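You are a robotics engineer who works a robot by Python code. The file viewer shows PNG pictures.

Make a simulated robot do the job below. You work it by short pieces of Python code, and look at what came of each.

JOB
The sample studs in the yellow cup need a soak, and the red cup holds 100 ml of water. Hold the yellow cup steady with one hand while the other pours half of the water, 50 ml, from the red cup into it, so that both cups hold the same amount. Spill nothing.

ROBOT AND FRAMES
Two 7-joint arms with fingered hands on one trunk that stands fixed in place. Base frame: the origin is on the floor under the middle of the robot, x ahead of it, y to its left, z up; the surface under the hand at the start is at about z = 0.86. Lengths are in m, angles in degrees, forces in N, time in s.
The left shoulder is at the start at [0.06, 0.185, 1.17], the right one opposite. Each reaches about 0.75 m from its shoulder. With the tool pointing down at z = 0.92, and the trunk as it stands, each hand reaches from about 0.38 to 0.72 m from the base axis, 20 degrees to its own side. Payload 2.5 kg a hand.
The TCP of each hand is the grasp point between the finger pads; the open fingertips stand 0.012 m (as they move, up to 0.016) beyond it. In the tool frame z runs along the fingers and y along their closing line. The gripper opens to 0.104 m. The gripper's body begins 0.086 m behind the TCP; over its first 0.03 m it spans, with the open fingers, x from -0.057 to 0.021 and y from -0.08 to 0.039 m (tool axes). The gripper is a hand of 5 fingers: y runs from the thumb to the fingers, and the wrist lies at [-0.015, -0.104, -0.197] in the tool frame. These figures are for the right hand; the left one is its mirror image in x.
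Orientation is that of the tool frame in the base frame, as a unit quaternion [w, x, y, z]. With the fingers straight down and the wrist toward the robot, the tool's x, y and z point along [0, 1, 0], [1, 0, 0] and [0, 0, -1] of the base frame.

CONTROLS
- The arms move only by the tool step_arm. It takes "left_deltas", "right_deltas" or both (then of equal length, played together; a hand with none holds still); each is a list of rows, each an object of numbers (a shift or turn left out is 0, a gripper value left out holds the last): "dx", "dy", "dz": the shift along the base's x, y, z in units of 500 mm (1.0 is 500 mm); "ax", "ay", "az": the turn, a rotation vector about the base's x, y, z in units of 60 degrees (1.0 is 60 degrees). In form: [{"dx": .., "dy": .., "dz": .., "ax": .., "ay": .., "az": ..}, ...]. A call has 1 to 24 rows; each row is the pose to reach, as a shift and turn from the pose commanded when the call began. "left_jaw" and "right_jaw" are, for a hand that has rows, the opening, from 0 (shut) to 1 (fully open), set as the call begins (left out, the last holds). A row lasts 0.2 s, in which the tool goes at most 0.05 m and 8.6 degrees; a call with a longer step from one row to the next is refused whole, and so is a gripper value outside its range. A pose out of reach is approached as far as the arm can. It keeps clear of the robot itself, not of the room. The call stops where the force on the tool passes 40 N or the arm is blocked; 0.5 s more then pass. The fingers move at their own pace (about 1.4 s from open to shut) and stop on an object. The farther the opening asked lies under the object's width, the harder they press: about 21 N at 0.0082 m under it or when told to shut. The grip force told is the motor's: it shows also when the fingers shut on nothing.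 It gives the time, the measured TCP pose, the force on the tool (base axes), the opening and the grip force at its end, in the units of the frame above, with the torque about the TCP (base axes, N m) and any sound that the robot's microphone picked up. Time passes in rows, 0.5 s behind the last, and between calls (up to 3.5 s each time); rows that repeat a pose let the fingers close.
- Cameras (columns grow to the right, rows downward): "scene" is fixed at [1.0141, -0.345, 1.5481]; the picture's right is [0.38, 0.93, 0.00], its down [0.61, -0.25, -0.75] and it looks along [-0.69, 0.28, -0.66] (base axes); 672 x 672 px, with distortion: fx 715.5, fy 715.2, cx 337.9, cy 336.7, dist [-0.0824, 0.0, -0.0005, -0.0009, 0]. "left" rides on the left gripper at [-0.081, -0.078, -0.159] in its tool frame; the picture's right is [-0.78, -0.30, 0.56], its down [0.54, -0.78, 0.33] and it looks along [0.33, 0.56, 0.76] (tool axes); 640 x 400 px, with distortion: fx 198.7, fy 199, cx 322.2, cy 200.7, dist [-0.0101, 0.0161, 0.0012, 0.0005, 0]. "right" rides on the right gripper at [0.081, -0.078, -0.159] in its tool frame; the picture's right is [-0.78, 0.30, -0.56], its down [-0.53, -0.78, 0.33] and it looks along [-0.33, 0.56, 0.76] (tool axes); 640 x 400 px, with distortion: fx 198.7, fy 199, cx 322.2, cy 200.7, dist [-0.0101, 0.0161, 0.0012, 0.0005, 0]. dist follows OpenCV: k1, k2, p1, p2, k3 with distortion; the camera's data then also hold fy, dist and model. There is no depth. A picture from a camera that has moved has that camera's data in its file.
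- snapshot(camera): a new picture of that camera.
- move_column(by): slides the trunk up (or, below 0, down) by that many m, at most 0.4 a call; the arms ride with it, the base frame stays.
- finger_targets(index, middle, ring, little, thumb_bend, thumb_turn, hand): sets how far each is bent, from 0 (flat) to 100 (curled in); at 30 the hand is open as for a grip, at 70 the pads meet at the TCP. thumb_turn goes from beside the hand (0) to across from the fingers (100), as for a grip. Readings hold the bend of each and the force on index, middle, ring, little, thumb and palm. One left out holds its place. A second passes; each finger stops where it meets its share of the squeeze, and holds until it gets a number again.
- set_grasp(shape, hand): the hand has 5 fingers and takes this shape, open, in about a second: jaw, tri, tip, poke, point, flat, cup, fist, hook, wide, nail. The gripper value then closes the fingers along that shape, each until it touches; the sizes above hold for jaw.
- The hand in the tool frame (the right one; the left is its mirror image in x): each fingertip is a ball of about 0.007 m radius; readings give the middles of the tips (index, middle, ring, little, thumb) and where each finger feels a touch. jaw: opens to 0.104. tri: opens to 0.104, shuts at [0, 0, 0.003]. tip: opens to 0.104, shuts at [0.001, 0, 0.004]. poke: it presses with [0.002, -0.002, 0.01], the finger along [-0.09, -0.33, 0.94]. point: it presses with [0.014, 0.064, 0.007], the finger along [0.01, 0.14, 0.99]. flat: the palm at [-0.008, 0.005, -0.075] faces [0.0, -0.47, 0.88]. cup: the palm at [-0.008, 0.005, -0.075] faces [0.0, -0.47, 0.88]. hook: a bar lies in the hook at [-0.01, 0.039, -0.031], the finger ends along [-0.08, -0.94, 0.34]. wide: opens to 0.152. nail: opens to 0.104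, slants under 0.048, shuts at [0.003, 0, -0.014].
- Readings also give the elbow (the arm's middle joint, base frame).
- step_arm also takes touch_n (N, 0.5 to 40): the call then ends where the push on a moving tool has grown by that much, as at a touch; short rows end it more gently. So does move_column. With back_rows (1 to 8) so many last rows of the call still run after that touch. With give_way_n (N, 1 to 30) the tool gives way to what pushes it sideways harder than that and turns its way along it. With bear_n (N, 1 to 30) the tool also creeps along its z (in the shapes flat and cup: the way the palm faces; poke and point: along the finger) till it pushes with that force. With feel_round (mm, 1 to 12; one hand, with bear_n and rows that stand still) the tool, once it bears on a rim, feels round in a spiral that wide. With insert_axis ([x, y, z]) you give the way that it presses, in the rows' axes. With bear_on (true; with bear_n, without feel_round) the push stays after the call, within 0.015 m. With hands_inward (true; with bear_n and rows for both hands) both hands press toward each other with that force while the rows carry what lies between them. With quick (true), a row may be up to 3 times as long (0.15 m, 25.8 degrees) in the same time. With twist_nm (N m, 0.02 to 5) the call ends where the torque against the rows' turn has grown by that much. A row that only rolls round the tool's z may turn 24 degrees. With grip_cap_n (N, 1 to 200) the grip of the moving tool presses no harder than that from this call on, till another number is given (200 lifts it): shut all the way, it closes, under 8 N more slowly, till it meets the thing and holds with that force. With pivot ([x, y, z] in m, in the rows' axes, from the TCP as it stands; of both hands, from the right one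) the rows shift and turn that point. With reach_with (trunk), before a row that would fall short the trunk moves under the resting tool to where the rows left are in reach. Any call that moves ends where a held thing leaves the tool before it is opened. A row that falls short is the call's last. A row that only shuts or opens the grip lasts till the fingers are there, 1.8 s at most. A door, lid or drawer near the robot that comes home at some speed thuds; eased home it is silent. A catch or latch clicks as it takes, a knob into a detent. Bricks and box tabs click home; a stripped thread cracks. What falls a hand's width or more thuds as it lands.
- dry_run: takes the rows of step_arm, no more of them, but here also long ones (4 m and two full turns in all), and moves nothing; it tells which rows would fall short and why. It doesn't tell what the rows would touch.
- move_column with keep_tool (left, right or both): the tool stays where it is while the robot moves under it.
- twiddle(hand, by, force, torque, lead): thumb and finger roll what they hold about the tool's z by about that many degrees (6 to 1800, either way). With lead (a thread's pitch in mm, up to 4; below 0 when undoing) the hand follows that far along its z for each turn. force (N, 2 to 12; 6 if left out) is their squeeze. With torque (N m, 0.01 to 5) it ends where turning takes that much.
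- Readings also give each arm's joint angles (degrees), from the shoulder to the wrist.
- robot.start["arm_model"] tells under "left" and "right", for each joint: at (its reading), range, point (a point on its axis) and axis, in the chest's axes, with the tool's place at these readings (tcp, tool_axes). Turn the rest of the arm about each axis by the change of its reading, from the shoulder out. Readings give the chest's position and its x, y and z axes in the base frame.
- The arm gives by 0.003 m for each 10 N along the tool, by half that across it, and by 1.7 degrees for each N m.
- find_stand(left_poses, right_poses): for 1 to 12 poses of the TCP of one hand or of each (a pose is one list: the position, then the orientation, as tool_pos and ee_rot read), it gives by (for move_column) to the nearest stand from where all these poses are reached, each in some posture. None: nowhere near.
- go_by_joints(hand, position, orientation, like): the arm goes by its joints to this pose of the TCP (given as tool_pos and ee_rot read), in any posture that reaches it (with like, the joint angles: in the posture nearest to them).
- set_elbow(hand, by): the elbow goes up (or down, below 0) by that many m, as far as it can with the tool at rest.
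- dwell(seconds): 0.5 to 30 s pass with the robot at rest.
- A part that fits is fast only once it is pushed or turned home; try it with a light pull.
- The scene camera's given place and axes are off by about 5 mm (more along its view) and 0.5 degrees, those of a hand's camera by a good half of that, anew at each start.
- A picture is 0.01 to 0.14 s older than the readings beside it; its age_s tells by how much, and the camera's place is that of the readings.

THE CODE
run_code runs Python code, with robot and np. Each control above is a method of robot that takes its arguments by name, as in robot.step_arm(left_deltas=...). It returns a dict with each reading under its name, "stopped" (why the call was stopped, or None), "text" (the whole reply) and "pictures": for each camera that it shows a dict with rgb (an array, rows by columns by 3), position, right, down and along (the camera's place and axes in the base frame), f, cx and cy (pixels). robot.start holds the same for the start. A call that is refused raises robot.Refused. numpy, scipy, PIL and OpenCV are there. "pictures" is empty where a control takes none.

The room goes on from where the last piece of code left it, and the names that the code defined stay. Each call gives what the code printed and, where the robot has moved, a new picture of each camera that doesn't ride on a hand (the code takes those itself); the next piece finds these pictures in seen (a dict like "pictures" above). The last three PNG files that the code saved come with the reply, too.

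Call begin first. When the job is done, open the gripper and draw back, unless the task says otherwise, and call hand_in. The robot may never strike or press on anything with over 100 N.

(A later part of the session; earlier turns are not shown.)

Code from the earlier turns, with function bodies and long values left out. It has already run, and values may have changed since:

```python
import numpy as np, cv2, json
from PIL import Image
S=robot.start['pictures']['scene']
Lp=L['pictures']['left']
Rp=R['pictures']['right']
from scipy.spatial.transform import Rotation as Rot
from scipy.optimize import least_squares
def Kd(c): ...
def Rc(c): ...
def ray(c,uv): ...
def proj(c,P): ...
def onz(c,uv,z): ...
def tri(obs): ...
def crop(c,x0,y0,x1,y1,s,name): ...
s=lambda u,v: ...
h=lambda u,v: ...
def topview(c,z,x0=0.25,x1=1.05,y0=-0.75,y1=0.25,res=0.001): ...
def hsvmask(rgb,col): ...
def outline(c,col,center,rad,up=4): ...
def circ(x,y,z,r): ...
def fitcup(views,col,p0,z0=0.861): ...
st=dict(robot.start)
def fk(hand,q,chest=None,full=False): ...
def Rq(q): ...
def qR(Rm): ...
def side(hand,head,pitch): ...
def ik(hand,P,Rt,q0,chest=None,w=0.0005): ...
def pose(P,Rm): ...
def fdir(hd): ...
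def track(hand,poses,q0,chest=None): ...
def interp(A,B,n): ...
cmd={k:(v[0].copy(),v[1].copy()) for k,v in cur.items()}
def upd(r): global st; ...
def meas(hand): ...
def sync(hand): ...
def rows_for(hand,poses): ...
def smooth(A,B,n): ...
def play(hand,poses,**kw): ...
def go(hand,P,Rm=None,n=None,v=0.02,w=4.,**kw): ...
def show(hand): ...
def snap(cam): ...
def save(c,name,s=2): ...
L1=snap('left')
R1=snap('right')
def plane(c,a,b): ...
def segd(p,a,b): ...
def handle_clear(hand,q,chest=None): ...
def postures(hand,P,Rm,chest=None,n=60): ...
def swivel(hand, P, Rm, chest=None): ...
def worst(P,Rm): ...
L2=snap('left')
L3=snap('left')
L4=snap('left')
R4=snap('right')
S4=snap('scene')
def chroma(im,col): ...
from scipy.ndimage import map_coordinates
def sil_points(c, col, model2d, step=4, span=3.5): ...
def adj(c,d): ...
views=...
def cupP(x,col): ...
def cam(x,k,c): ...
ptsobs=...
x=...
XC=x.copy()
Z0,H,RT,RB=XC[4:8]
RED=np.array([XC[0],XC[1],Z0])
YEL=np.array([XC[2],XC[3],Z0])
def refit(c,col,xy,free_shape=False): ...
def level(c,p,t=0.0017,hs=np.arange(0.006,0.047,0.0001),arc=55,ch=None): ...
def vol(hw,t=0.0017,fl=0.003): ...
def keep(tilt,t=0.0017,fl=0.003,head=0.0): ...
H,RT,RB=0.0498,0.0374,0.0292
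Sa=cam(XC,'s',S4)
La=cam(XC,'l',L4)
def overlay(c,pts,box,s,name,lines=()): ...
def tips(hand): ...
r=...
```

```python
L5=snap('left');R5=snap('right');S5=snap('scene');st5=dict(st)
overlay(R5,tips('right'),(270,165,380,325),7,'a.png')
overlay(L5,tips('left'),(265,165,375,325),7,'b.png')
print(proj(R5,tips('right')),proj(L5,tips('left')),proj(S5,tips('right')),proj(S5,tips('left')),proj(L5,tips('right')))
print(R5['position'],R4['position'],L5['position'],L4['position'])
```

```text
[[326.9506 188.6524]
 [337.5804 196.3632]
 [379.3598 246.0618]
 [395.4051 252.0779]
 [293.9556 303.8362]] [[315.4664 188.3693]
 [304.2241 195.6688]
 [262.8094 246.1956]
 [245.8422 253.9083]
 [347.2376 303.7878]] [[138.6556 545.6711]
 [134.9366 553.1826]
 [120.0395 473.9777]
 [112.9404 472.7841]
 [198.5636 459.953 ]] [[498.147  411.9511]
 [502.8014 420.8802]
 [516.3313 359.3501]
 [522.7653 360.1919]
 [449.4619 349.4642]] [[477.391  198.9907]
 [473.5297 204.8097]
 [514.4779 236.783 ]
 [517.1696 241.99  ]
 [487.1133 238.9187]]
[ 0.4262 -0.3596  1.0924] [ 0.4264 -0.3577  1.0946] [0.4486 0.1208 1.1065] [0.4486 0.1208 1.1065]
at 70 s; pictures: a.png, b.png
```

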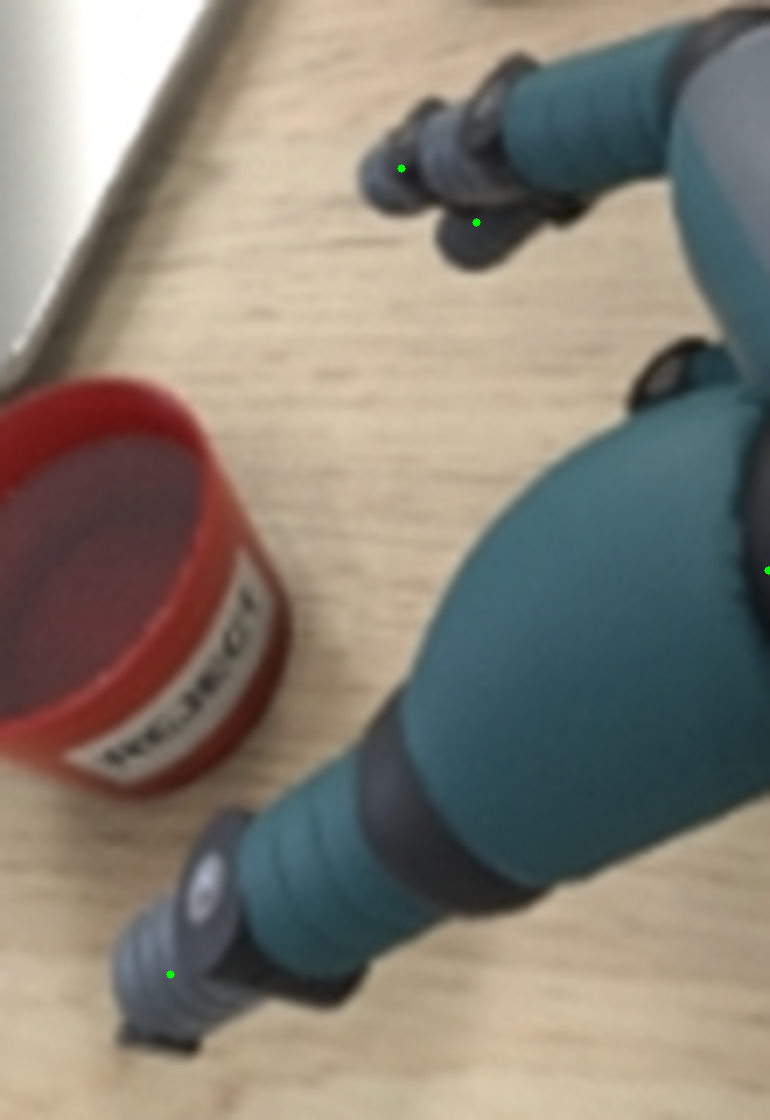

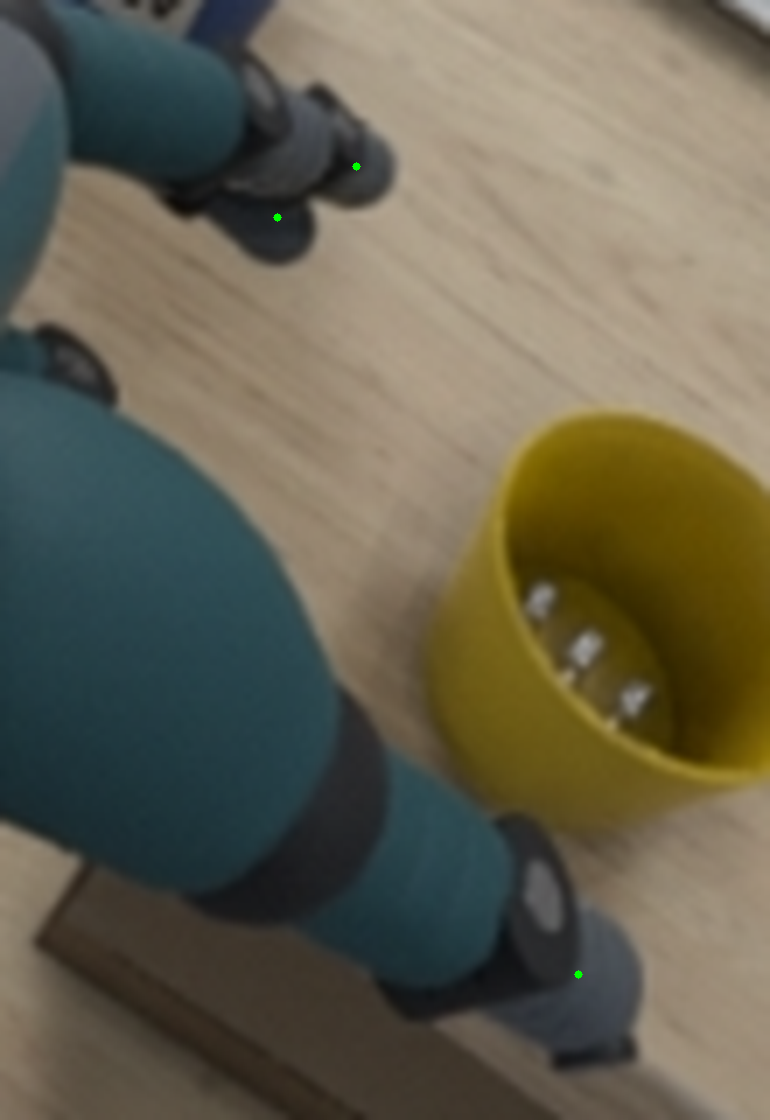

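```python
cp=lambda o,s,u,v:np.array([o[0]+(u+.5)/s-.5,o[1]+(v+.5)/s-.5])
tR=tips('right');tL=tips('left')
views=[('s',S4,['red','yel']),('l',Lp,['red','yel']),('r',Rp,['red','yel']),('l',L1,['red','yel']),('r',R1,['red','yel']),('l',L2,['red','yel']),('l',L3,['red']),('l',L4,['red','yel']),('r',R4,['red']),('r',R5,['red'])]
vid={id(c):i for i,(k,c,_) in enumerate(views)};vid[id(S)]=0
known=[('s',S4,tR[4],cp((60,400),6,822,332),1.5),('s',S4,tR[0],cp((60,400),6,462,838),1.5),('s',S4,tR[2],cp((60,400),6,345,410),1.5),
('s',S4,tL[4],cp((430,290),7,118,405),1.5),('s',S4,tL[0],cp((430,290),7,453,838),1.5),('s',S4,tL[2],cp((430,290),7,582,480),1.5),
('l',L4,tR[4],cp((460,180),9,262,540),1.),('l',L4,tR[0],cp((460,180),9,168,180),1.)]
own=[('r',R5,tR[0],cp((270,165),7,396,180)),('r',R5,tR[1],cp((270,165),7,474,235)),('r',R5,tR[4],cp((270,165),7,164,980)),
('l',L5,tL[0],cp((265,165),7,358,171)),('l',L5,tL[1],cp((265,165),7,278,229)),('l',L5,tL[4],cp((265,165),7,589,990))]
nv=len(views)
x=np.r_[0.610,-0.290,0.531,-0.055,0.861,H,RT,RB,np.zeros(18),0.6534,0.1436,0.861,0.4652,-0.2381,0.8904,np.zeros(6*nv)]
def camv(x,k,c): i=32+6*vid[id(c)];return adj(cam(x,k,c),x[i:i+6])
for it in range(2):
    obs=[(k,c,col,sil_points(c,col,proj(camv(x,k,c),cupP(x,col)),step=8,span=4 if it==0 else 3)) for k,c,cols in views for col in cols]
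    def res(x):
        out=[]
        for k,c,col,o in obs:
            uv=proj(camv(x,k,c),cupP(x,col));out.append(((uv@o[:,2:].T).max(0)-(o[:,:2]*o[:,2:]).sum(1))/0.4)
        for j,ob in enumerate(ptsobs):
            for k,c,uv in ob: out.append((proj(camv(x,k,c),x[26+3*j:29+3*j])[0]-uv)/0.5)
        for k,c,P,uv,sg in known: out.append((proj(camv(x,k,c),P)[0]-uv)/sg)
        for k,c,P,uv in own: out.append((proj(cam(x,k,c),P)[0]-uv)/0.5)
        out.append(x[8:26]/np.r_[[.004]*3,[.007]*3,[.002]*3,[.004]*3,[.002]*3,[.004]*3]);out.append([(x[28]-x[4])/0.001])
        out.append(x[32:]/np.tile([.001]*3+[.003]*3,nv))
        return np.concatenate(out)
    r=least_squares(res,x,loss='soft_l1',x_scale=0.001,max_nfev=25);x=r.x;print(x[:8],np.sqrt(np.mean(r.fun**2)))
print(x[8:26].reshape(3,6),x[26:32]);print(x[32:].reshape(-1,6));XC=x.copy()
print([ (proj(camv(x,k,c),P)[0]-uv).round(1) for k,c,P,uv,sg in known])
XC[8:14]+=XC[32:38]
Z0=XC[4];RED=np.array([XC[0],XC[1],Z0]);YEL=np.array([XC[2],XC[3],Z0])
P,Rm=meas('right')
for nm,a,b in [('ringDIP',(423,482),(420,470))]:
    Q,e=tri([(cam(XC,'s',S4),cp((60,400),6,*a)),(cam(XC,'l',L4),cp((460,180),9,*b))]);print(nm,Rm.T@(Q-P),e)
Q,e=tri([(cam(XC,'r',R5),cp((270,165),7,668,380)),(cam(XC,'l',L4),cp((460,180),9,335,390))]);print('ringPIP',Rm.T@(Q-P),e)
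```

```text
[ 0.6151 -0.2892  0.5349 -0.053   0.8592  0.0505  0.0375  0.0292] 0.8265753313005634
[ 0.6151 -0.289   0.535  -0.0529  0.8593  0.0507  0.0375  0.0292] 0.8049874070195995
[[-0.0002  0.0033 -0.0024  0.0005 -0.0043  0.0024]
 [-0.0002 -0.0009  0.0021  0.0002  0.0006  0.0016]
 [ 0.001  -0.0014 -0.0024 -0.0014 -0.     -0.0022]] [ 0.6582  0.1472  0.859   0.4687 -0.2376  0.8878]
[[ 0.      0.0002 -0.0002  0.0001 -0.0007  0.0004]
 [ 0.0002 -0.0004 -0.     -0.0006  0.0015  0.0024]
 [ 0.0005  0.0003 -0.0006  0.0013 -0.0009 -0.0009]
 [ 0.0006  0.0003  0.0003  0.0016 -0.0022  0.0006]
 [ 0.0011  0.0001 -0.0017 -0.0003 -0.0027 -0.0019]
 [ 0.0013  0.0003  0.0002  0.0013 -0.0009 -0.0017]
 [ 0.001  -0.      0.      0.0002 -0.0034  0.001 ]
 [ 0.0001 -0.0001  0.0002 -0.0009  0.0005  0.001 ]
 [ 0.      0.0005  0.0004  0.001  -0.0003  0.0002]
 [-0.0009  0.0003 -0.      0.0004  0.002   0.    ]]
[array([-1.4,  0.7]), array([-1.3,  1.3]), array([-0.3,  1.4]), array([-0.8, -1. ]), array([-0.3, -0.8]), array([-0.5, -1.7]), array([-0.1,  0.8]), array([0.4, 0.4])]
ringDIP [-0.0182 -0.0031 -0.0388] [array([-0.7, -1. ]), array([-0.9, -0.2])]
ringPIP [-0.0243  0.0276 -0.0337] [array([-0.6, -1. ]), array([0. , 0.5])]
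at 70 s; pictures: none, as the robot has not moved
```

```python
H,RT,RB=0.050,0.0375,0.0292
def ok(r):
    c=handle_clear('left',st['left_joint angles'])
    bad=[l for l in r['text'].split('\n') if 'leant' in l or 'sound' in l or 'touch' in l]
    if bad: print(bad)
    return not r['stopped'] and c>0.045
RL=side('left',-90,30)
offL=np.array([0.0025,-0.001,-0.001])
r=go('left',YEL+[0,0.07,0.036]+offL,RL,v=0.012);show('left');print(ok(r),handle_clear('left',st['left_joint angles']))
if ok(r):
    r=go('left',YEL+[0,0.022,0.035]+offL,RL,v=0.008,touch_n=4);show('left');print(ok(r),handle_clear('left',st['left_joint angles']))
L6=snap('left');S6=snap('scene')
def cupl(C): return [circ(C[0],C[1],C[2]+H,RT),circ(C[0],C[1],C[2],RB)]
overlay(cam(XC,'l',L6),tips('left'),(240,150,420,330),6,'a.png',cupl(YEL))
overlay(cam(XC,'s',S6),tips('left'),(360,330,530,500),6,'b.png',cupl(YEL))
```

```text
left t 72.5 pos [0.5366 0.0164 0.8953] err [-0.0009  0.0003  0.001 ] [ 0.45 -0.08  0.51] F [-0.1, -0.1, 0.9] T [-0.02, -0.02, 0.0] w 0.102 gf 0.1 ff [0.0, 0.0, 0.0, 0.0, 0.1, 0.1] q [22.5, 13.2, -13.2, 86.4, -119.7, 52.5, -155.0] elb [0.1808, 0.2395, 0.9325] chest 1.1697
True 0.10593023171168792
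left t 75.2 pos [ 0.5365 -0.0307  0.8933] err [-0.001   0.0012 -0.    ] [0.45 0.   0.65] F [0.2, -0.2, 0.5] T [-0.01, 0.03, -0.02] w 0.102 gf 0.0 ff [0.1, 0.0, 0.0, 0.0, 0.0, 0.0] q [26.3, 14.1, -25.7, 84.9, -123.6, 43.7, -144.8] elb [0.1921, 0.2409, 0.938] chest 1.1686
True 0.11096468240851123
at 75 s; pictures: scene, a.png, b.png
```

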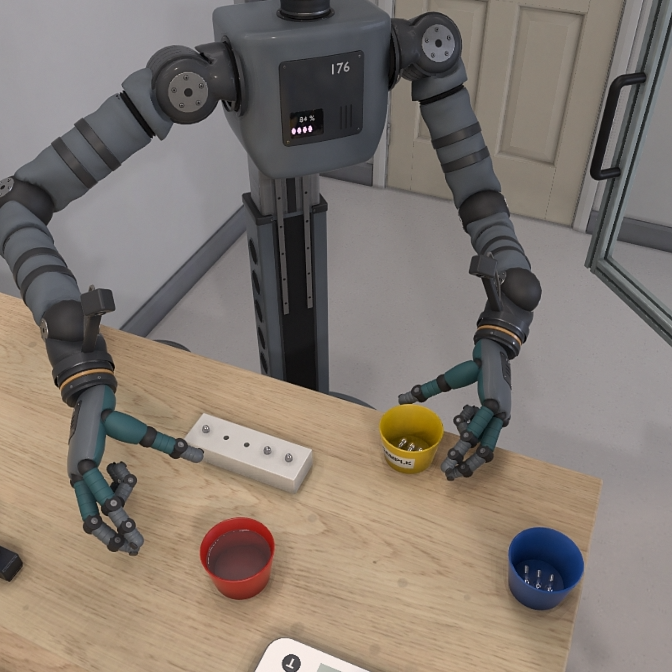

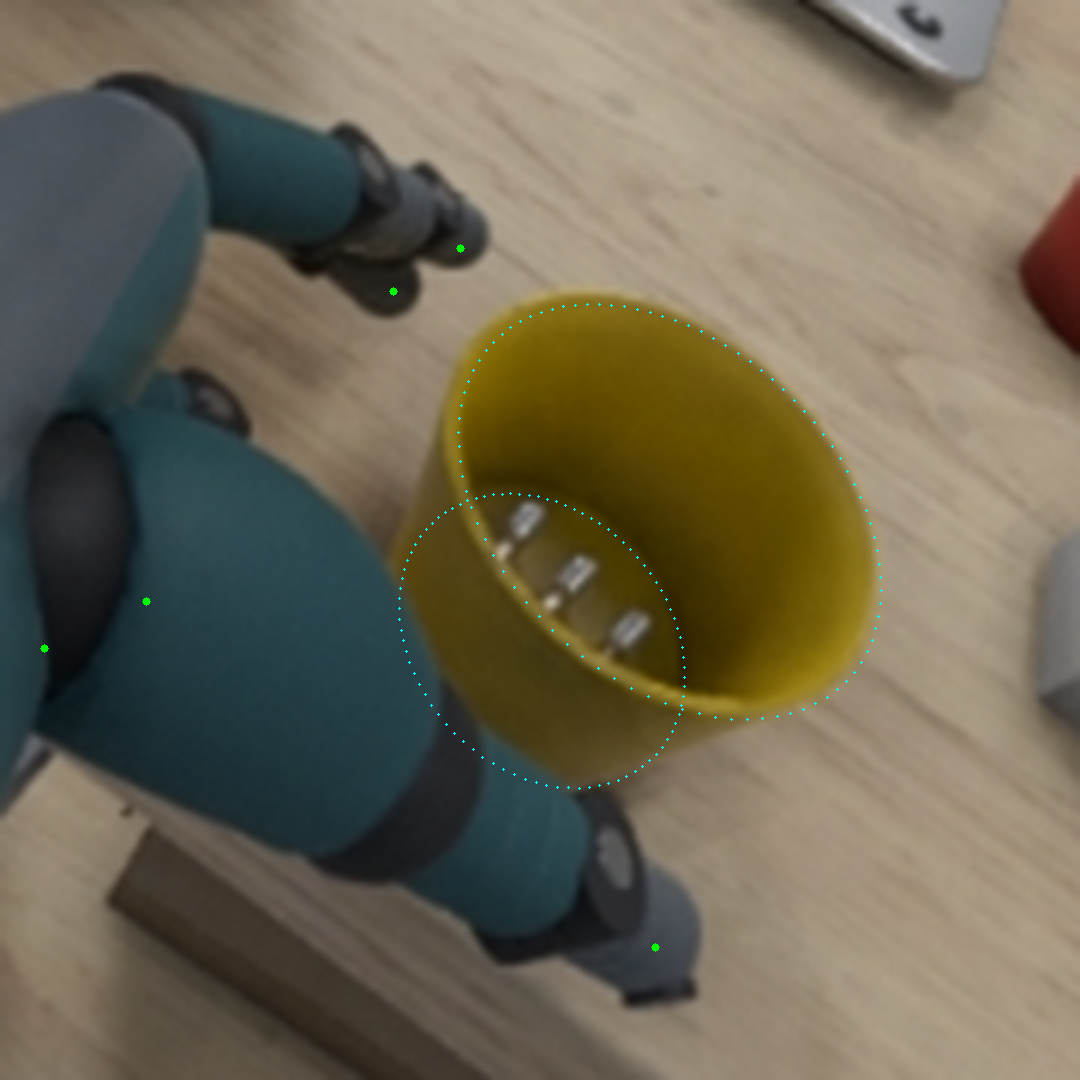

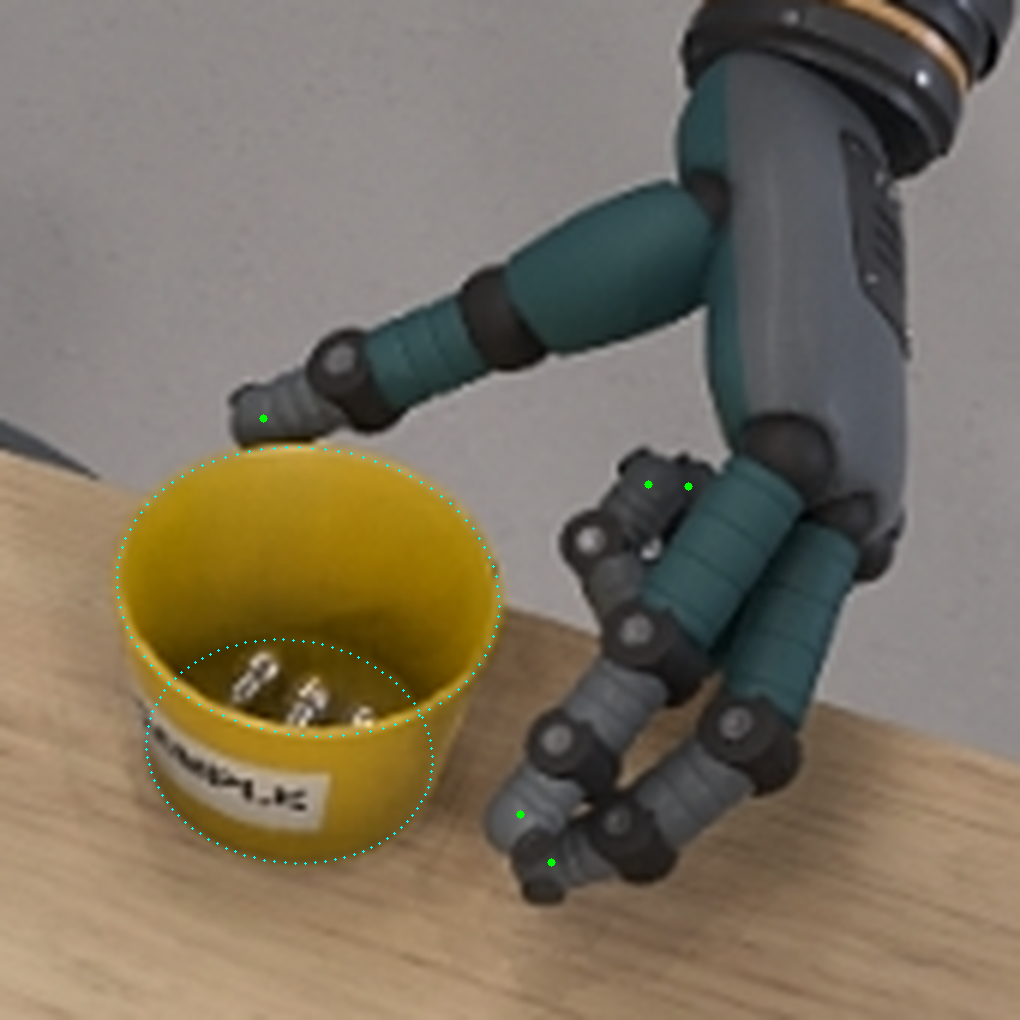

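```python
offL=np.array([0.001,-0.001,0.0])
r=go('left',YEL+[0,0.004,0.034]+offL,RL,v=0.005,touch_n=3);show('left');ok(r)
def hold(hand,n=3,**kw): return play(hand,[cmd[hand]]*n,**kw)
r=hold('left',4,left_jaw=0.78);show('left');print(st['left_fingertips'])
L6=snap('left');S6=snap('scene')
overlay(cam(XC,'l',L6),tips('left'),(240,150,420,330),6,'a.png',cupl(YEL))
overlay(cam(XC,'s',S6),tips('left'),(360,330,530,500),6,'b.png',cupl(YEL))
```

```text
left t 76.8 pos [ 0.5353 -0.0497  0.8945] err [-0.0007  0.0002  0.0012] [0.49 0.1  0.5 ] F [0.2, -0.3, -0.2] T [0.02, -0.01, 0.0] w 0.102 gf 0.1 ff [0.0, 0.0, 0.1, 0.1, 0.1, 0.0] q [26.5, 12.0, -26.9, 85.1, -127.1, 43.3, -142.3] elb [0.1942, 0.2326, 0.9409] chest 1.1686
left t 78.2 pos [ 0.5354 -0.0496  0.8945] err [-0.0006  0.0003  0.0012] [ 0.45 -0.08  0.51] F [0.5, 0.0, -0.3] T [-0.03, -0.03, -0.03] w 0.0796 gf 0.1 ff [0.0, 0.0, 0.1, 0.0, 0.1, 0.0] q [26.5, 12.0, -26.9, 85.1, -127.1, 43.3, -142.3] elb [0.1942, 0.2326, 0.9409] chest 1.1686
[[-0.0083, 0.0474, 0.0036], [0.0089, 0.0473, 0.0039], [0.0253, -0.0071, -0.0545], [0.0359, -0.0087, -0.0605], [0.0, -0.0481, 0.0031]]
at 78 s; pictures: scene, a.png, b.png
```

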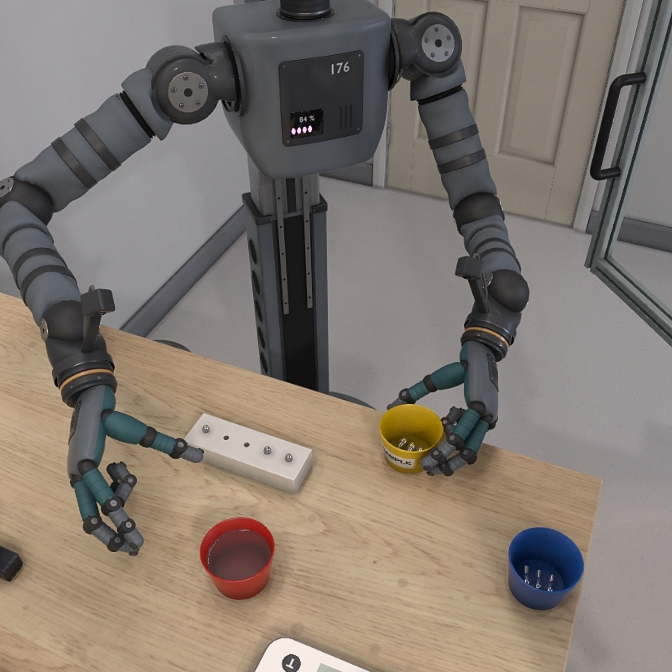

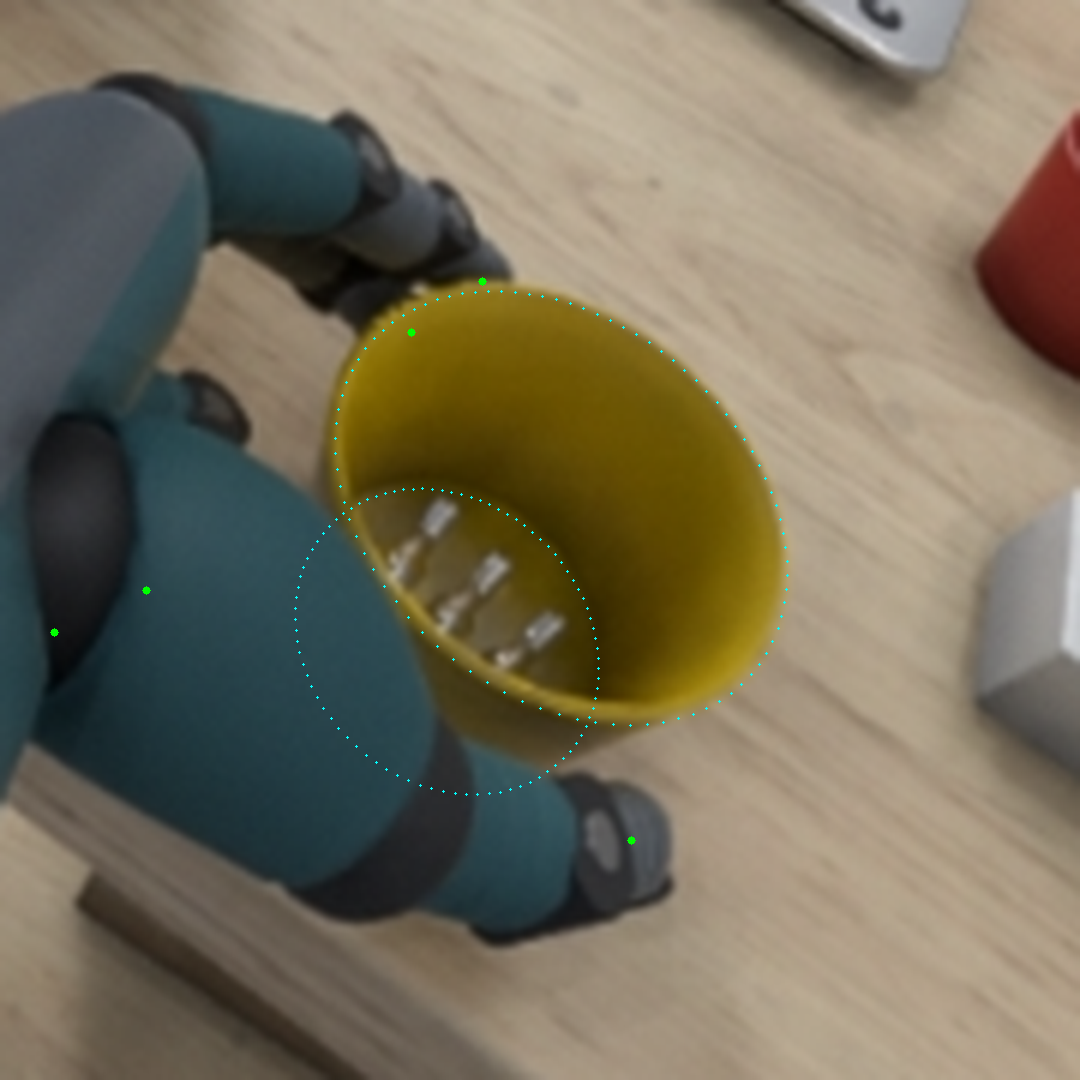

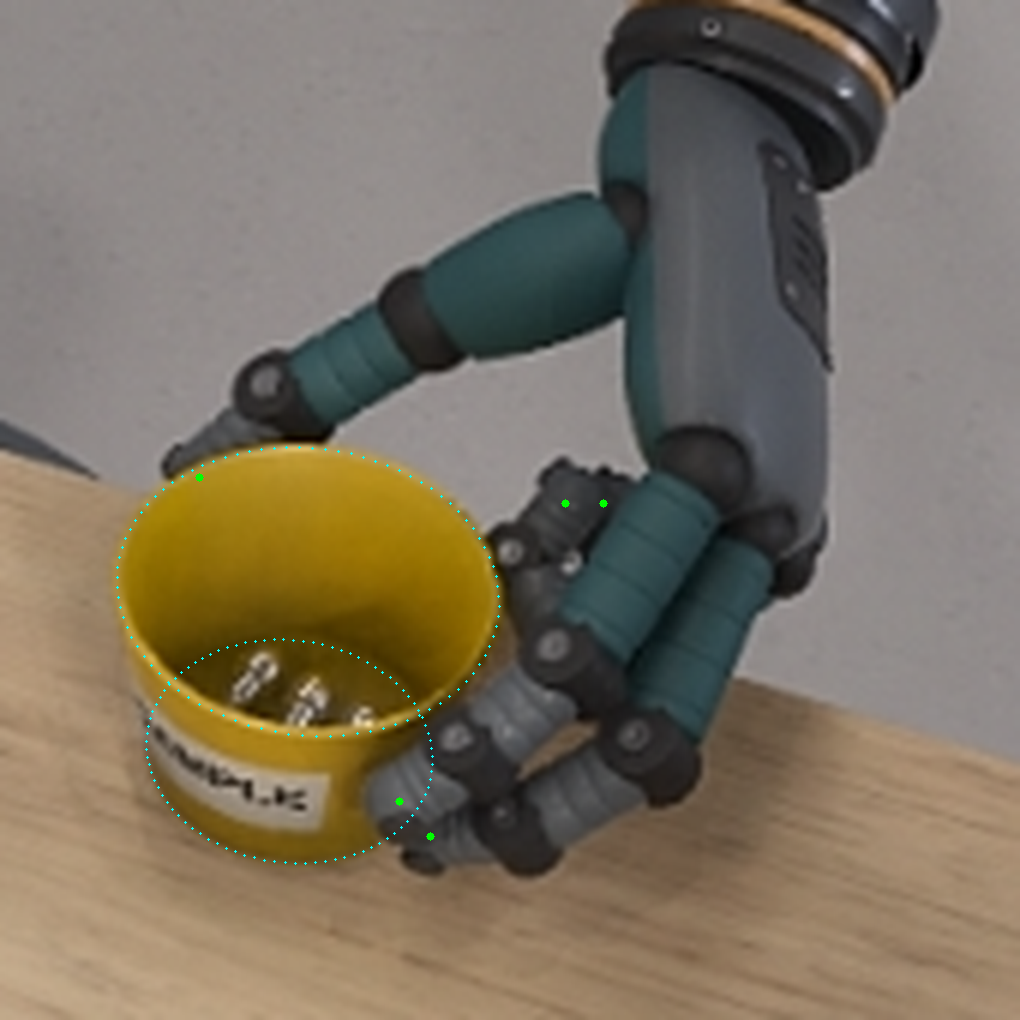

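```python
r=hold('left',10,left_jaw=0.5,grip_cap_n=6);print(r['text'])
L7=snap('left');S7=snap('scene')
overlay(cam(XC,'l',L7),tips('left'),(240,150,420,330),6,'a.png',cupl(YEL))
overlay(cam(XC,'s',S7),tips('left'),(360,330,530,500),6,'b.png',cupl(YEL))
```

```text
time: 80.8
left_tool_pos: [0.5354, -0.0496, 0.8944]
left_ee_rot: [0.352, 0.611, 0.617, -0.35]
left_ft_force: [-0.1, -0.6, 0.9]
left_mean force: [-0.06, 0.09, -0.02]
left_ft_torque: [0.02, 0.03, -0.02]
left_grip_width: 0.0638
left_grip_force: 5.7
left_shape: tri
left_bend: [44.0, 46.0, 100.0, 100.0, 46.0, 99.0]
left_finger forces: [3.4, 2.3, 0.0, 0.0, 5.9, 0.0]
left_fingertips: [[-0.0091, 0.0412, 0.0033], [0.009, 0.0388, 0.0044], [0.0253, -0.0035, -0.0663], [0.0372, -0.0047, -0.071], [-0.0002, -0.0397, 0.0032]]
left_touch: [[-0.0091, 0.0361, 0.0022], [0.0078, 0.0344, 0.0045], -, -, [-0.0005, -0.0341, 0.0035]]
left_joint angles: [26.5, 12.0, -26.9, 85.1, -127.1, 43.3, -142.3]
left_elbow: [0.1942, 0.2326, 0.9409]
right_tool_pos: [0.5512, -0.3441, 0.944]
right_ee_rot: [-0.19, 0.8, 0.334, 0.46]
right_ft_force: [-0.6, -0.3, -0.5]
right_mean force: [-0.07, 0.04, -0.02]
right_ft_torque: [0.03, 0.0, -0.01]
right_grip_width: 0.102
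right_grip_force: 0.1
right_shape: tri
right_bend: [31.0, 30.0, 95.0, 96.0, 30.0, 97.0]
right_finger forces: [0.0, 0.1, 0.0, 0.0, 0.1, 0.0]
right_fingertips: [[0.008, 0.0576, 0.0025], [-0.0089, 0.0591, 0.0044], [-0.0252, -0.0069, -0.0555], [-0.0353, -0.0081, -0.0626], [-0.0004, -0.0606, 0.002]]
right_joint angles: [7.8, 65.4, -15.0, 95.7, -134.2, 21.2, -88.5]
right_elbow: [0.0961, -0.4278, 1.0565]
left joints allow a turn about the tool's z of: [10.0, -110.0]
trunk travel left (down, up): [-0.724, 0.126]
chest position: [0.0041, -0.0015, 1.1686]
chest axes: [[1.0, 0.0, -0.0034], [0.0, 1.0, 0.0016], [0.0034, -0.0016, 1.0]]
stops so far: 1
at 81 s; pictures: scene, a.png, b.png
```

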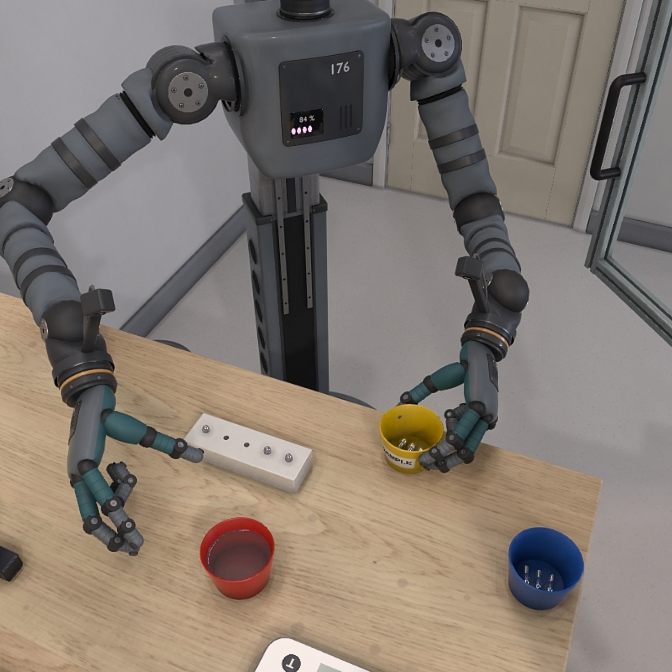

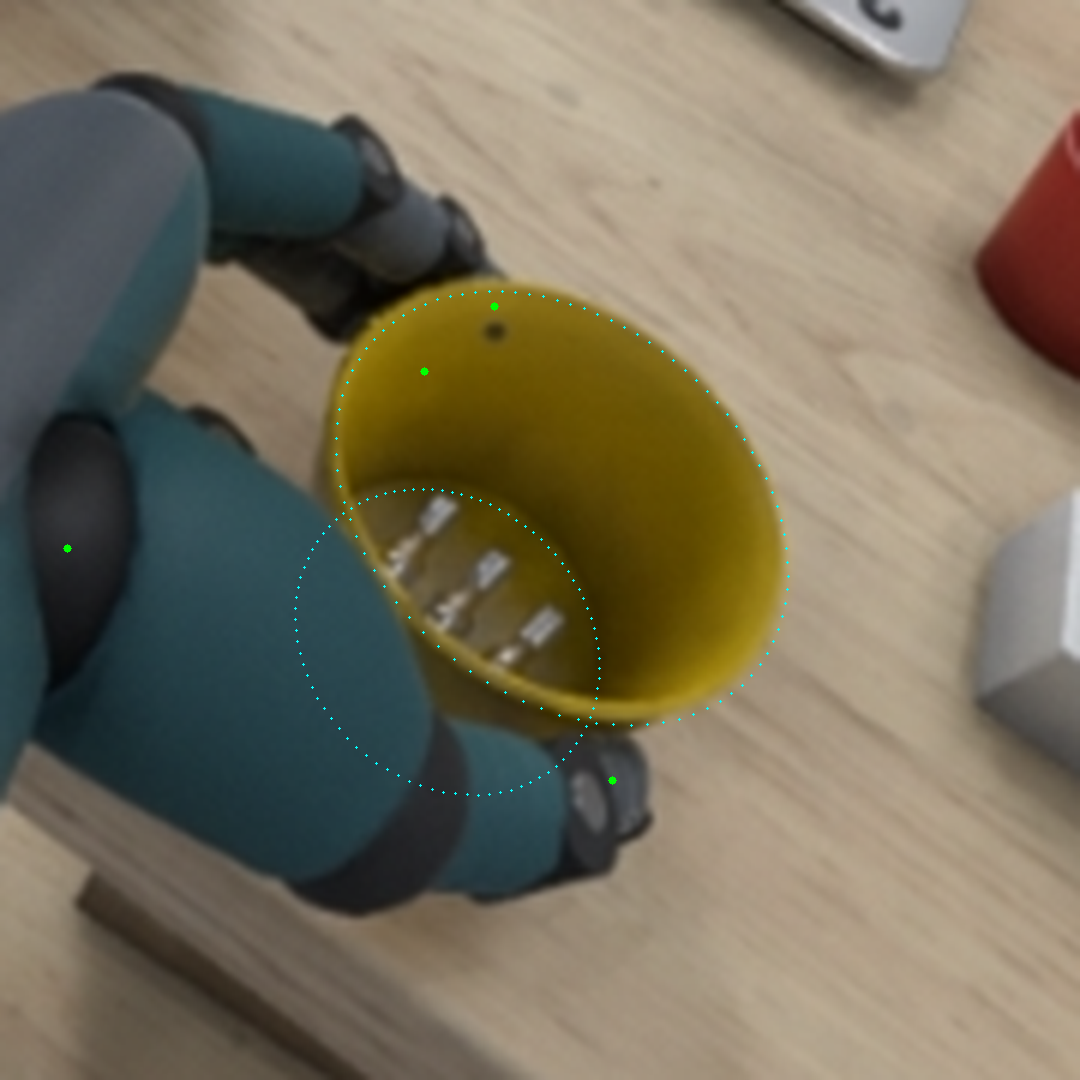

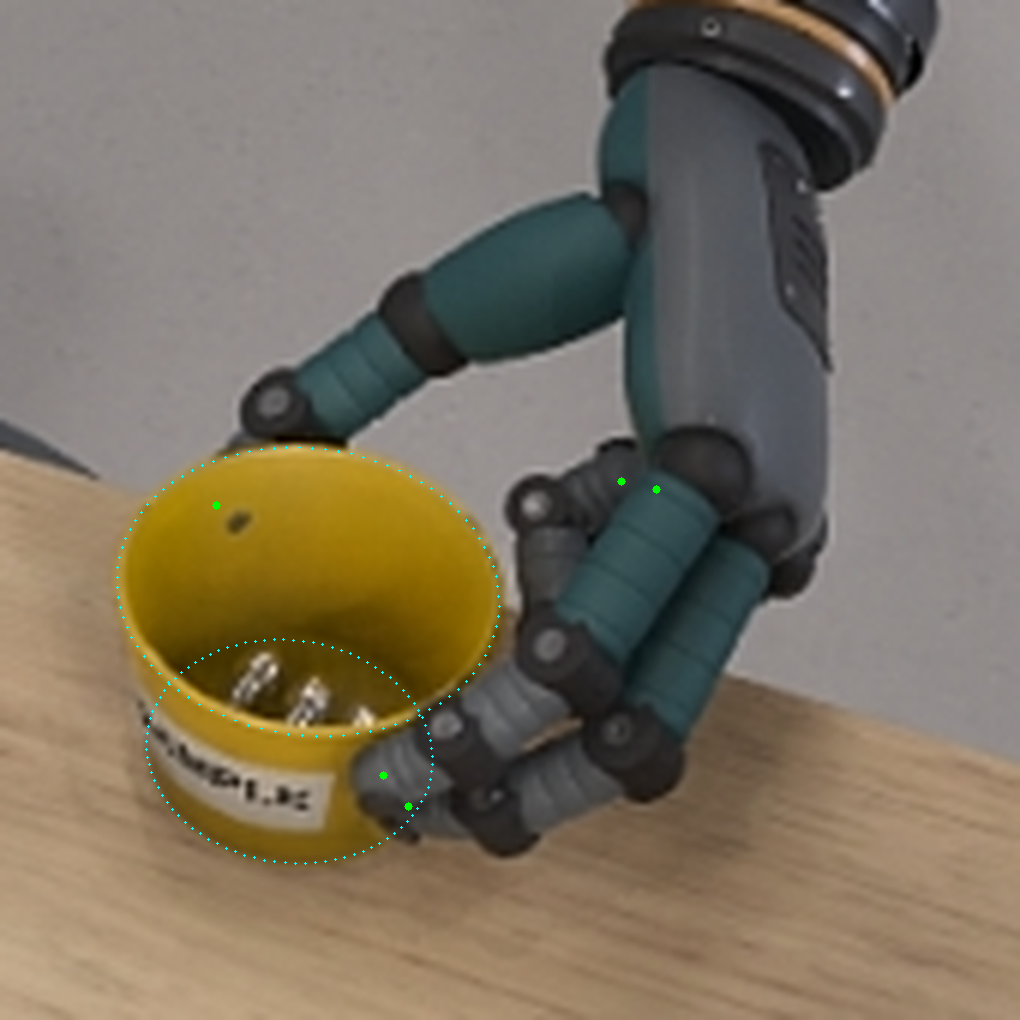

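```python
for i in range(2):
    r=upd(robot.dwell(seconds=20));print(r['right_mean force'],r['left_mean force'])
RG=side('right',45,30);f45=fdir(45)
offR=np.array([0.0025,-0.001,0.001])
r=go('right',RED-0.075*f45+[0,0,0.038]+offR,RG,v=0.01);show('right');print(ok(r))
if ok(r):
    r=go('right',RED-0.024*f45+[0,0,0.035]+offR,RG,v=0.008,touch_n=4);show('right');show('left')
R6=snap('right');S6=snap('scene')
overlay(cam(XC,'r',R6),tips('right'),(220,150,400,330),6,'a.png',cupl(RED))
overlay(cam(XC,'s',S6),tips('right'),(130,460,300,630),6,'b.png',cupl(RED))
print(refit(cam(XC,'r',R6),'red',RED[:2]))
```

```text
[0.03, 0.03, 0.0] [-0.02, 0.06, 0.03]
[-0.02, -0.02, 0.03] [-0.07, -0.02, 0.06]
right t 122.8 pos [ 0.5621 -0.3408  0.8973] err [-0.0025  0.0022 -0.001 ] [-0.29 -0.03  0.19] F [0.8, -0.7, -0.6] T [-0.01, -0.01, -0.01] w 0.102 gf 0.0 ff [0.1, 0.1, 0.0, 0.0, 0.0, 0.0] q [11.7, 58.5, -20.9, 87.4, -135.6, 16.5, -93.4] elb [0.1075, -0.4117, 1.0279] chest 1.1686
['left_touch: [[-0.0088, 0.0366, 0.0018], [0.0073, 0.0335, 0.0051], -, -, [-0.0012, -0.0341, 0.0025]]']
True
['left_touch: [[-0.0088, 0.0366, 0.0018], [0.0073, 0.0335, 0.0051], -, -, [-0.0012, -0.0341, 0.0025]]']
right t 125.7 pos [ 0.5987 -0.3053  0.8956] err [-0.002   0.0017  0.0003] [-0.24 -0.01  0.1 ] F [-0.9, -0.4, -0.1] T [0.0, -0.01, 0.03] w 0.102 gf 0.0 ff [0.1, 0.1, 0.0, 0.0, 0.0, 0.0] q [20.5, 48.8, -23.2, 83.0, -141.8, 22.3, -94.7] elb [0.1455, -0.3839, 1.0033] chest 1.1686
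left t 125.7 pos [ 0.5354 -0.0496  0.8944] err [-0.0006  0.0003  0.0011] [0.49 0.1  0.5 ] F [1.3, -0.7, 0.6] T [0.01, 0.0, 0.01] w 0.0624 gf 5.7 ff [3.6, 2.6, 0.0, 0.1, 5.8, 0.1] q [26.5, 12.0, -26.9, 85.2, -127.2, 43.3, -142.2] elb [0.1943, 0.2299, 0.9391] chest 1.1686
(array([ 0.6168, -0.2899,  0.05  ,  0.0375,  0.0292]), np.float64(0.22956393297763356))
at 126 s; pictures: scene, a.png, b.png
```

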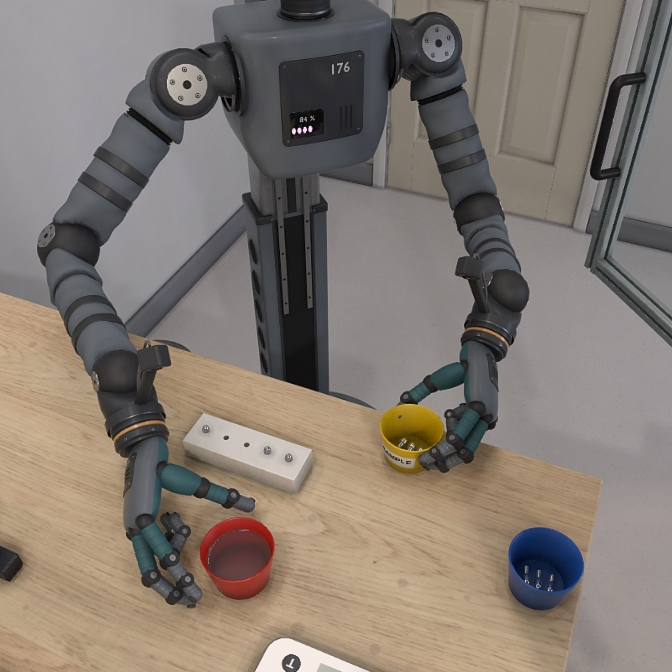

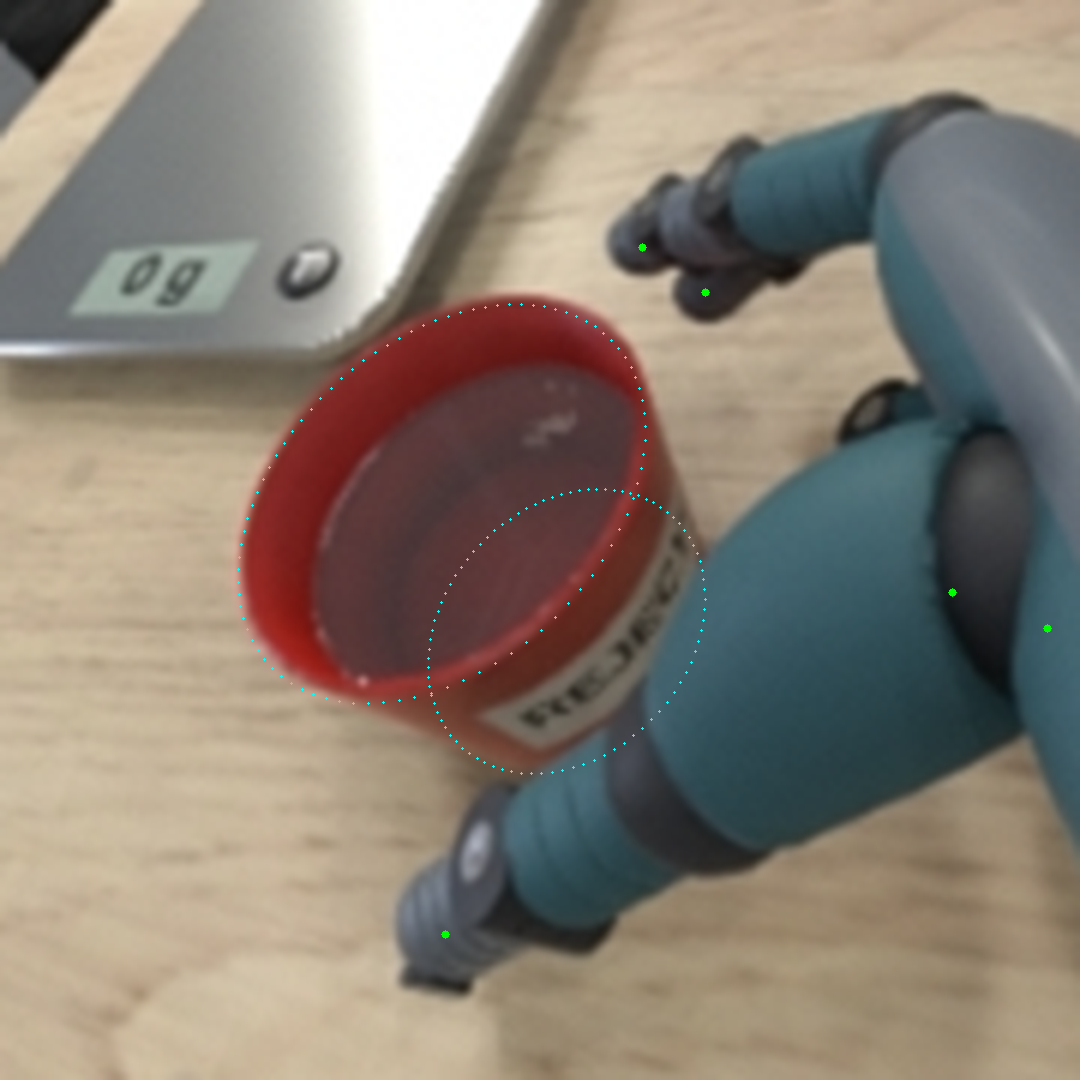

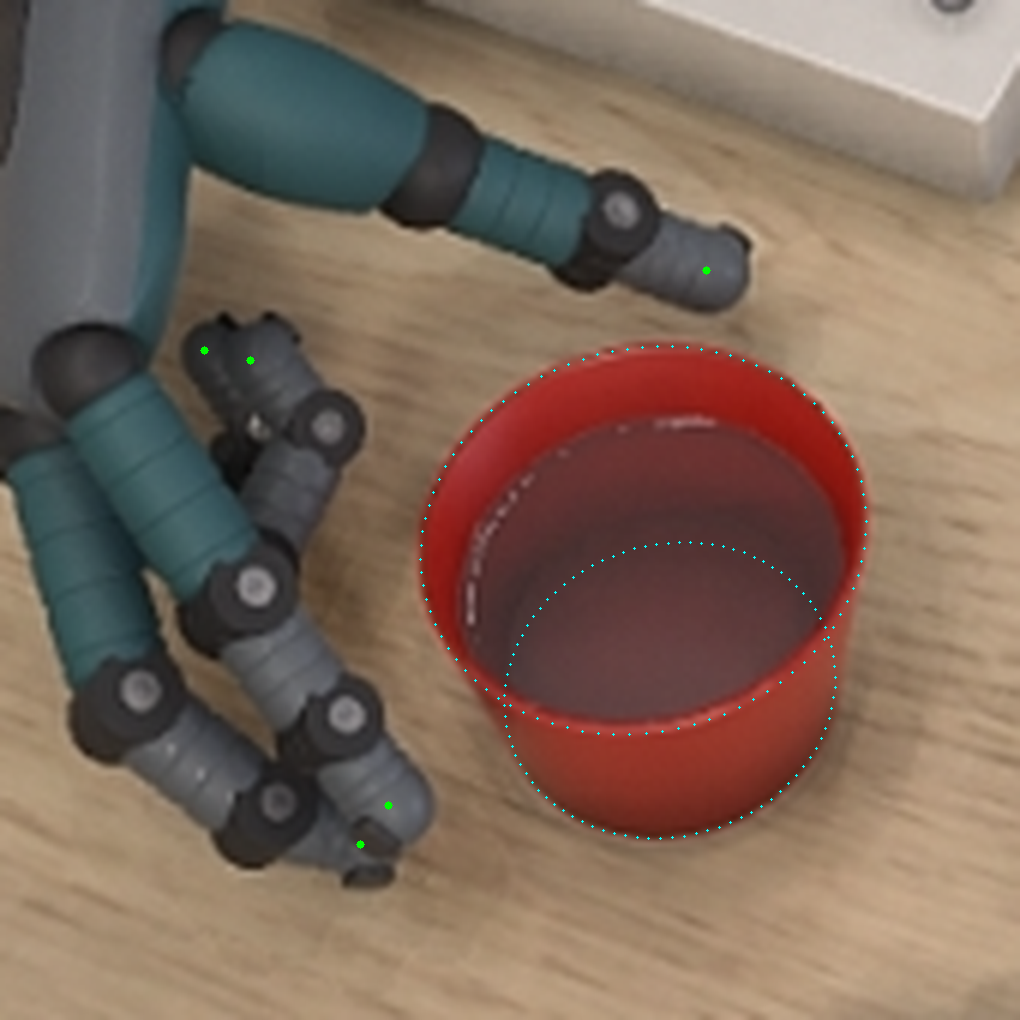

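```python
def ok(r):
    c=handle_clear('left',st['left_joint angles'])
    bad=[l for l in r['text'].split('\n') if 'leant' in l or 'sound' in l or 'heard' in l]
    if bad: print(bad)
    return not r['stopped'] and c>0.045
offR=np.array([0.0022,-0.0017,0.0])
r=go('right',RED-0.0035*f45+[0,0,0.034]+offR,RG,v=0.005,touch_n=3);show('right')
if ok(r):
    r=hold('right',4,right_jaw=0.76);show('right')
    r=hold('right',10,right_jaw=0.5,grip_cap_n=7.8);print(r['text'])
R7=snap('right');S7=snap('scene');GR=meas('right');GRcmd=cmd['right']
overlay(cam(XC,'r',R7),tips('right'),(220,150,400,330),6,'a.png',cupl(RED))
overlay(cam(XC,'s',S7),tips('right'),(130,460,300,630),6,'b.png',cupl(RED))
```

```text
right t 127.3 pos [ 0.6117 -0.2913  0.8934] err [-0.0032  0.0019  0.0001] [-0.24 -0.01  0.1 ] F [0.1, -0.3, 0.1] T [0.01, -0.02, 0.03] w 0.102 gf 0.1 ff [0.1, 0.0, 0.1, 0.0, 0.0, 0.1] q [23.3, 45.3, -24.0, 80.8, -144.1, 23.5, -95.0] elb [0.1544, -0.3701, 0.9965] chest 1.1698
right t 128.6 pos [ 0.6098 -0.2929  0.8924] err [-0.0051  0.0003 -0.0009] [-0.15  0.03  0.15] F [0.3, -0.4, -0.9] T [-0.04, -0.02, 0.0] w 0.0798 gf 0.2 ff [0.1, 0.0, 0.0, 0.1, 0.0, 0.0] q [23.2, 45.2, -23.9, 80.9, -144.2, 23.6, -94.9] elb [0.1544, -0.3701, 0.9965] chest 1.1698
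time: 131.3
left_tool_pos: [0.5354, -0.0496, 0.8943]
left_ee_rot: [0.352, 0.611, 0.617, -0.35]
left_ft_force: [0.6, -0.6, 0.0]
left_mean force: [0.0, 0.04, 0.04]
left_ft_torque: [0.0, 0.0, 0.01]
left_grip_width: 0.0628
left_grip_force: 6.3
left_shape: tri
left_bend: [44.0, 46.0, 100.0, 100.0, 47.0, 99.0]
left_finger forces: [3.5, 2.1, 0.0, 0.2, 5.9, 0.1]
left_fingertips: [[-0.0091, 0.0412, 0.0033], [0.0097, 0.0389, 0.0029], [0.0253, -0.0035, -0.0663], [0.0372, -0.0047, -0.071], [-0.0004, -0.04, 0.0026]]
left_touch: [[-0.0086, 0.0361, 0.0025], [0.0082, 0.0323, 0.0047], -, -, [-0.002, -0.0336, 0.003]]
left_joint angles: [26.5, 12.0, -26.9, 85.2, -127.2, 43.3, -142.2]
left_elbow: [0.1943, 0.2299, 0.9391]
right_tool_pos: [0.6099, -0.293, 0.8923]
right_ee_rot: [-0.191, 0.8, 0.333, 0.461]
right_ft_force: [-0.4, -0.1, 1.0]
right_mean force: [-0.11, -0.03, -0.09]
right_ft_torque: [0.01, 0.04, -0.01]
right_grip_width: 0.065
right_grip_force: 7.3
right_shape: tri
right_bend: [45.0, 46.0, 100.0, 100.0, 45.0, 99.0]
right_finger forces: [4.4, 3.0, 0.0, 0.0, 7.0, 0.0]
right_fingertips: [[0.0092, 0.0398, 0.0037], [-0.0091, 0.0381, 0.0036], [-0.0255, -0.0046, -0.0658], [-0.0375, -0.0058, -0.0703], [0.0007, -0.0411, 0.0028]]
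right_touch: [[0.0087, 0.0359, 0.0012], [-0.0073, 0.0328, 0.0042], -, -, [0.0011, -0.0354, 0.0041]]
right_joint angles: [23.2, 45.2, -23.9, 80.9, -144.2, 23.6, -94.9]
right_elbow: [0.1544, -0.3701, 0.9965]
right joints allow a turn about the tool's z of: [100.0, -70.0]
trunk travel left (down, up): [-0.724, 0.126]
chest position: [0.0048, -0.0017, 1.1698]
chest axes: [[1.0, 0.0, -0.0039], [0.0, 1.0, 0.0014], [0.0039, -0.0014, 1.0]]
stops so far: 1
at 131 s; pictures: scene, a.png, b.png
```

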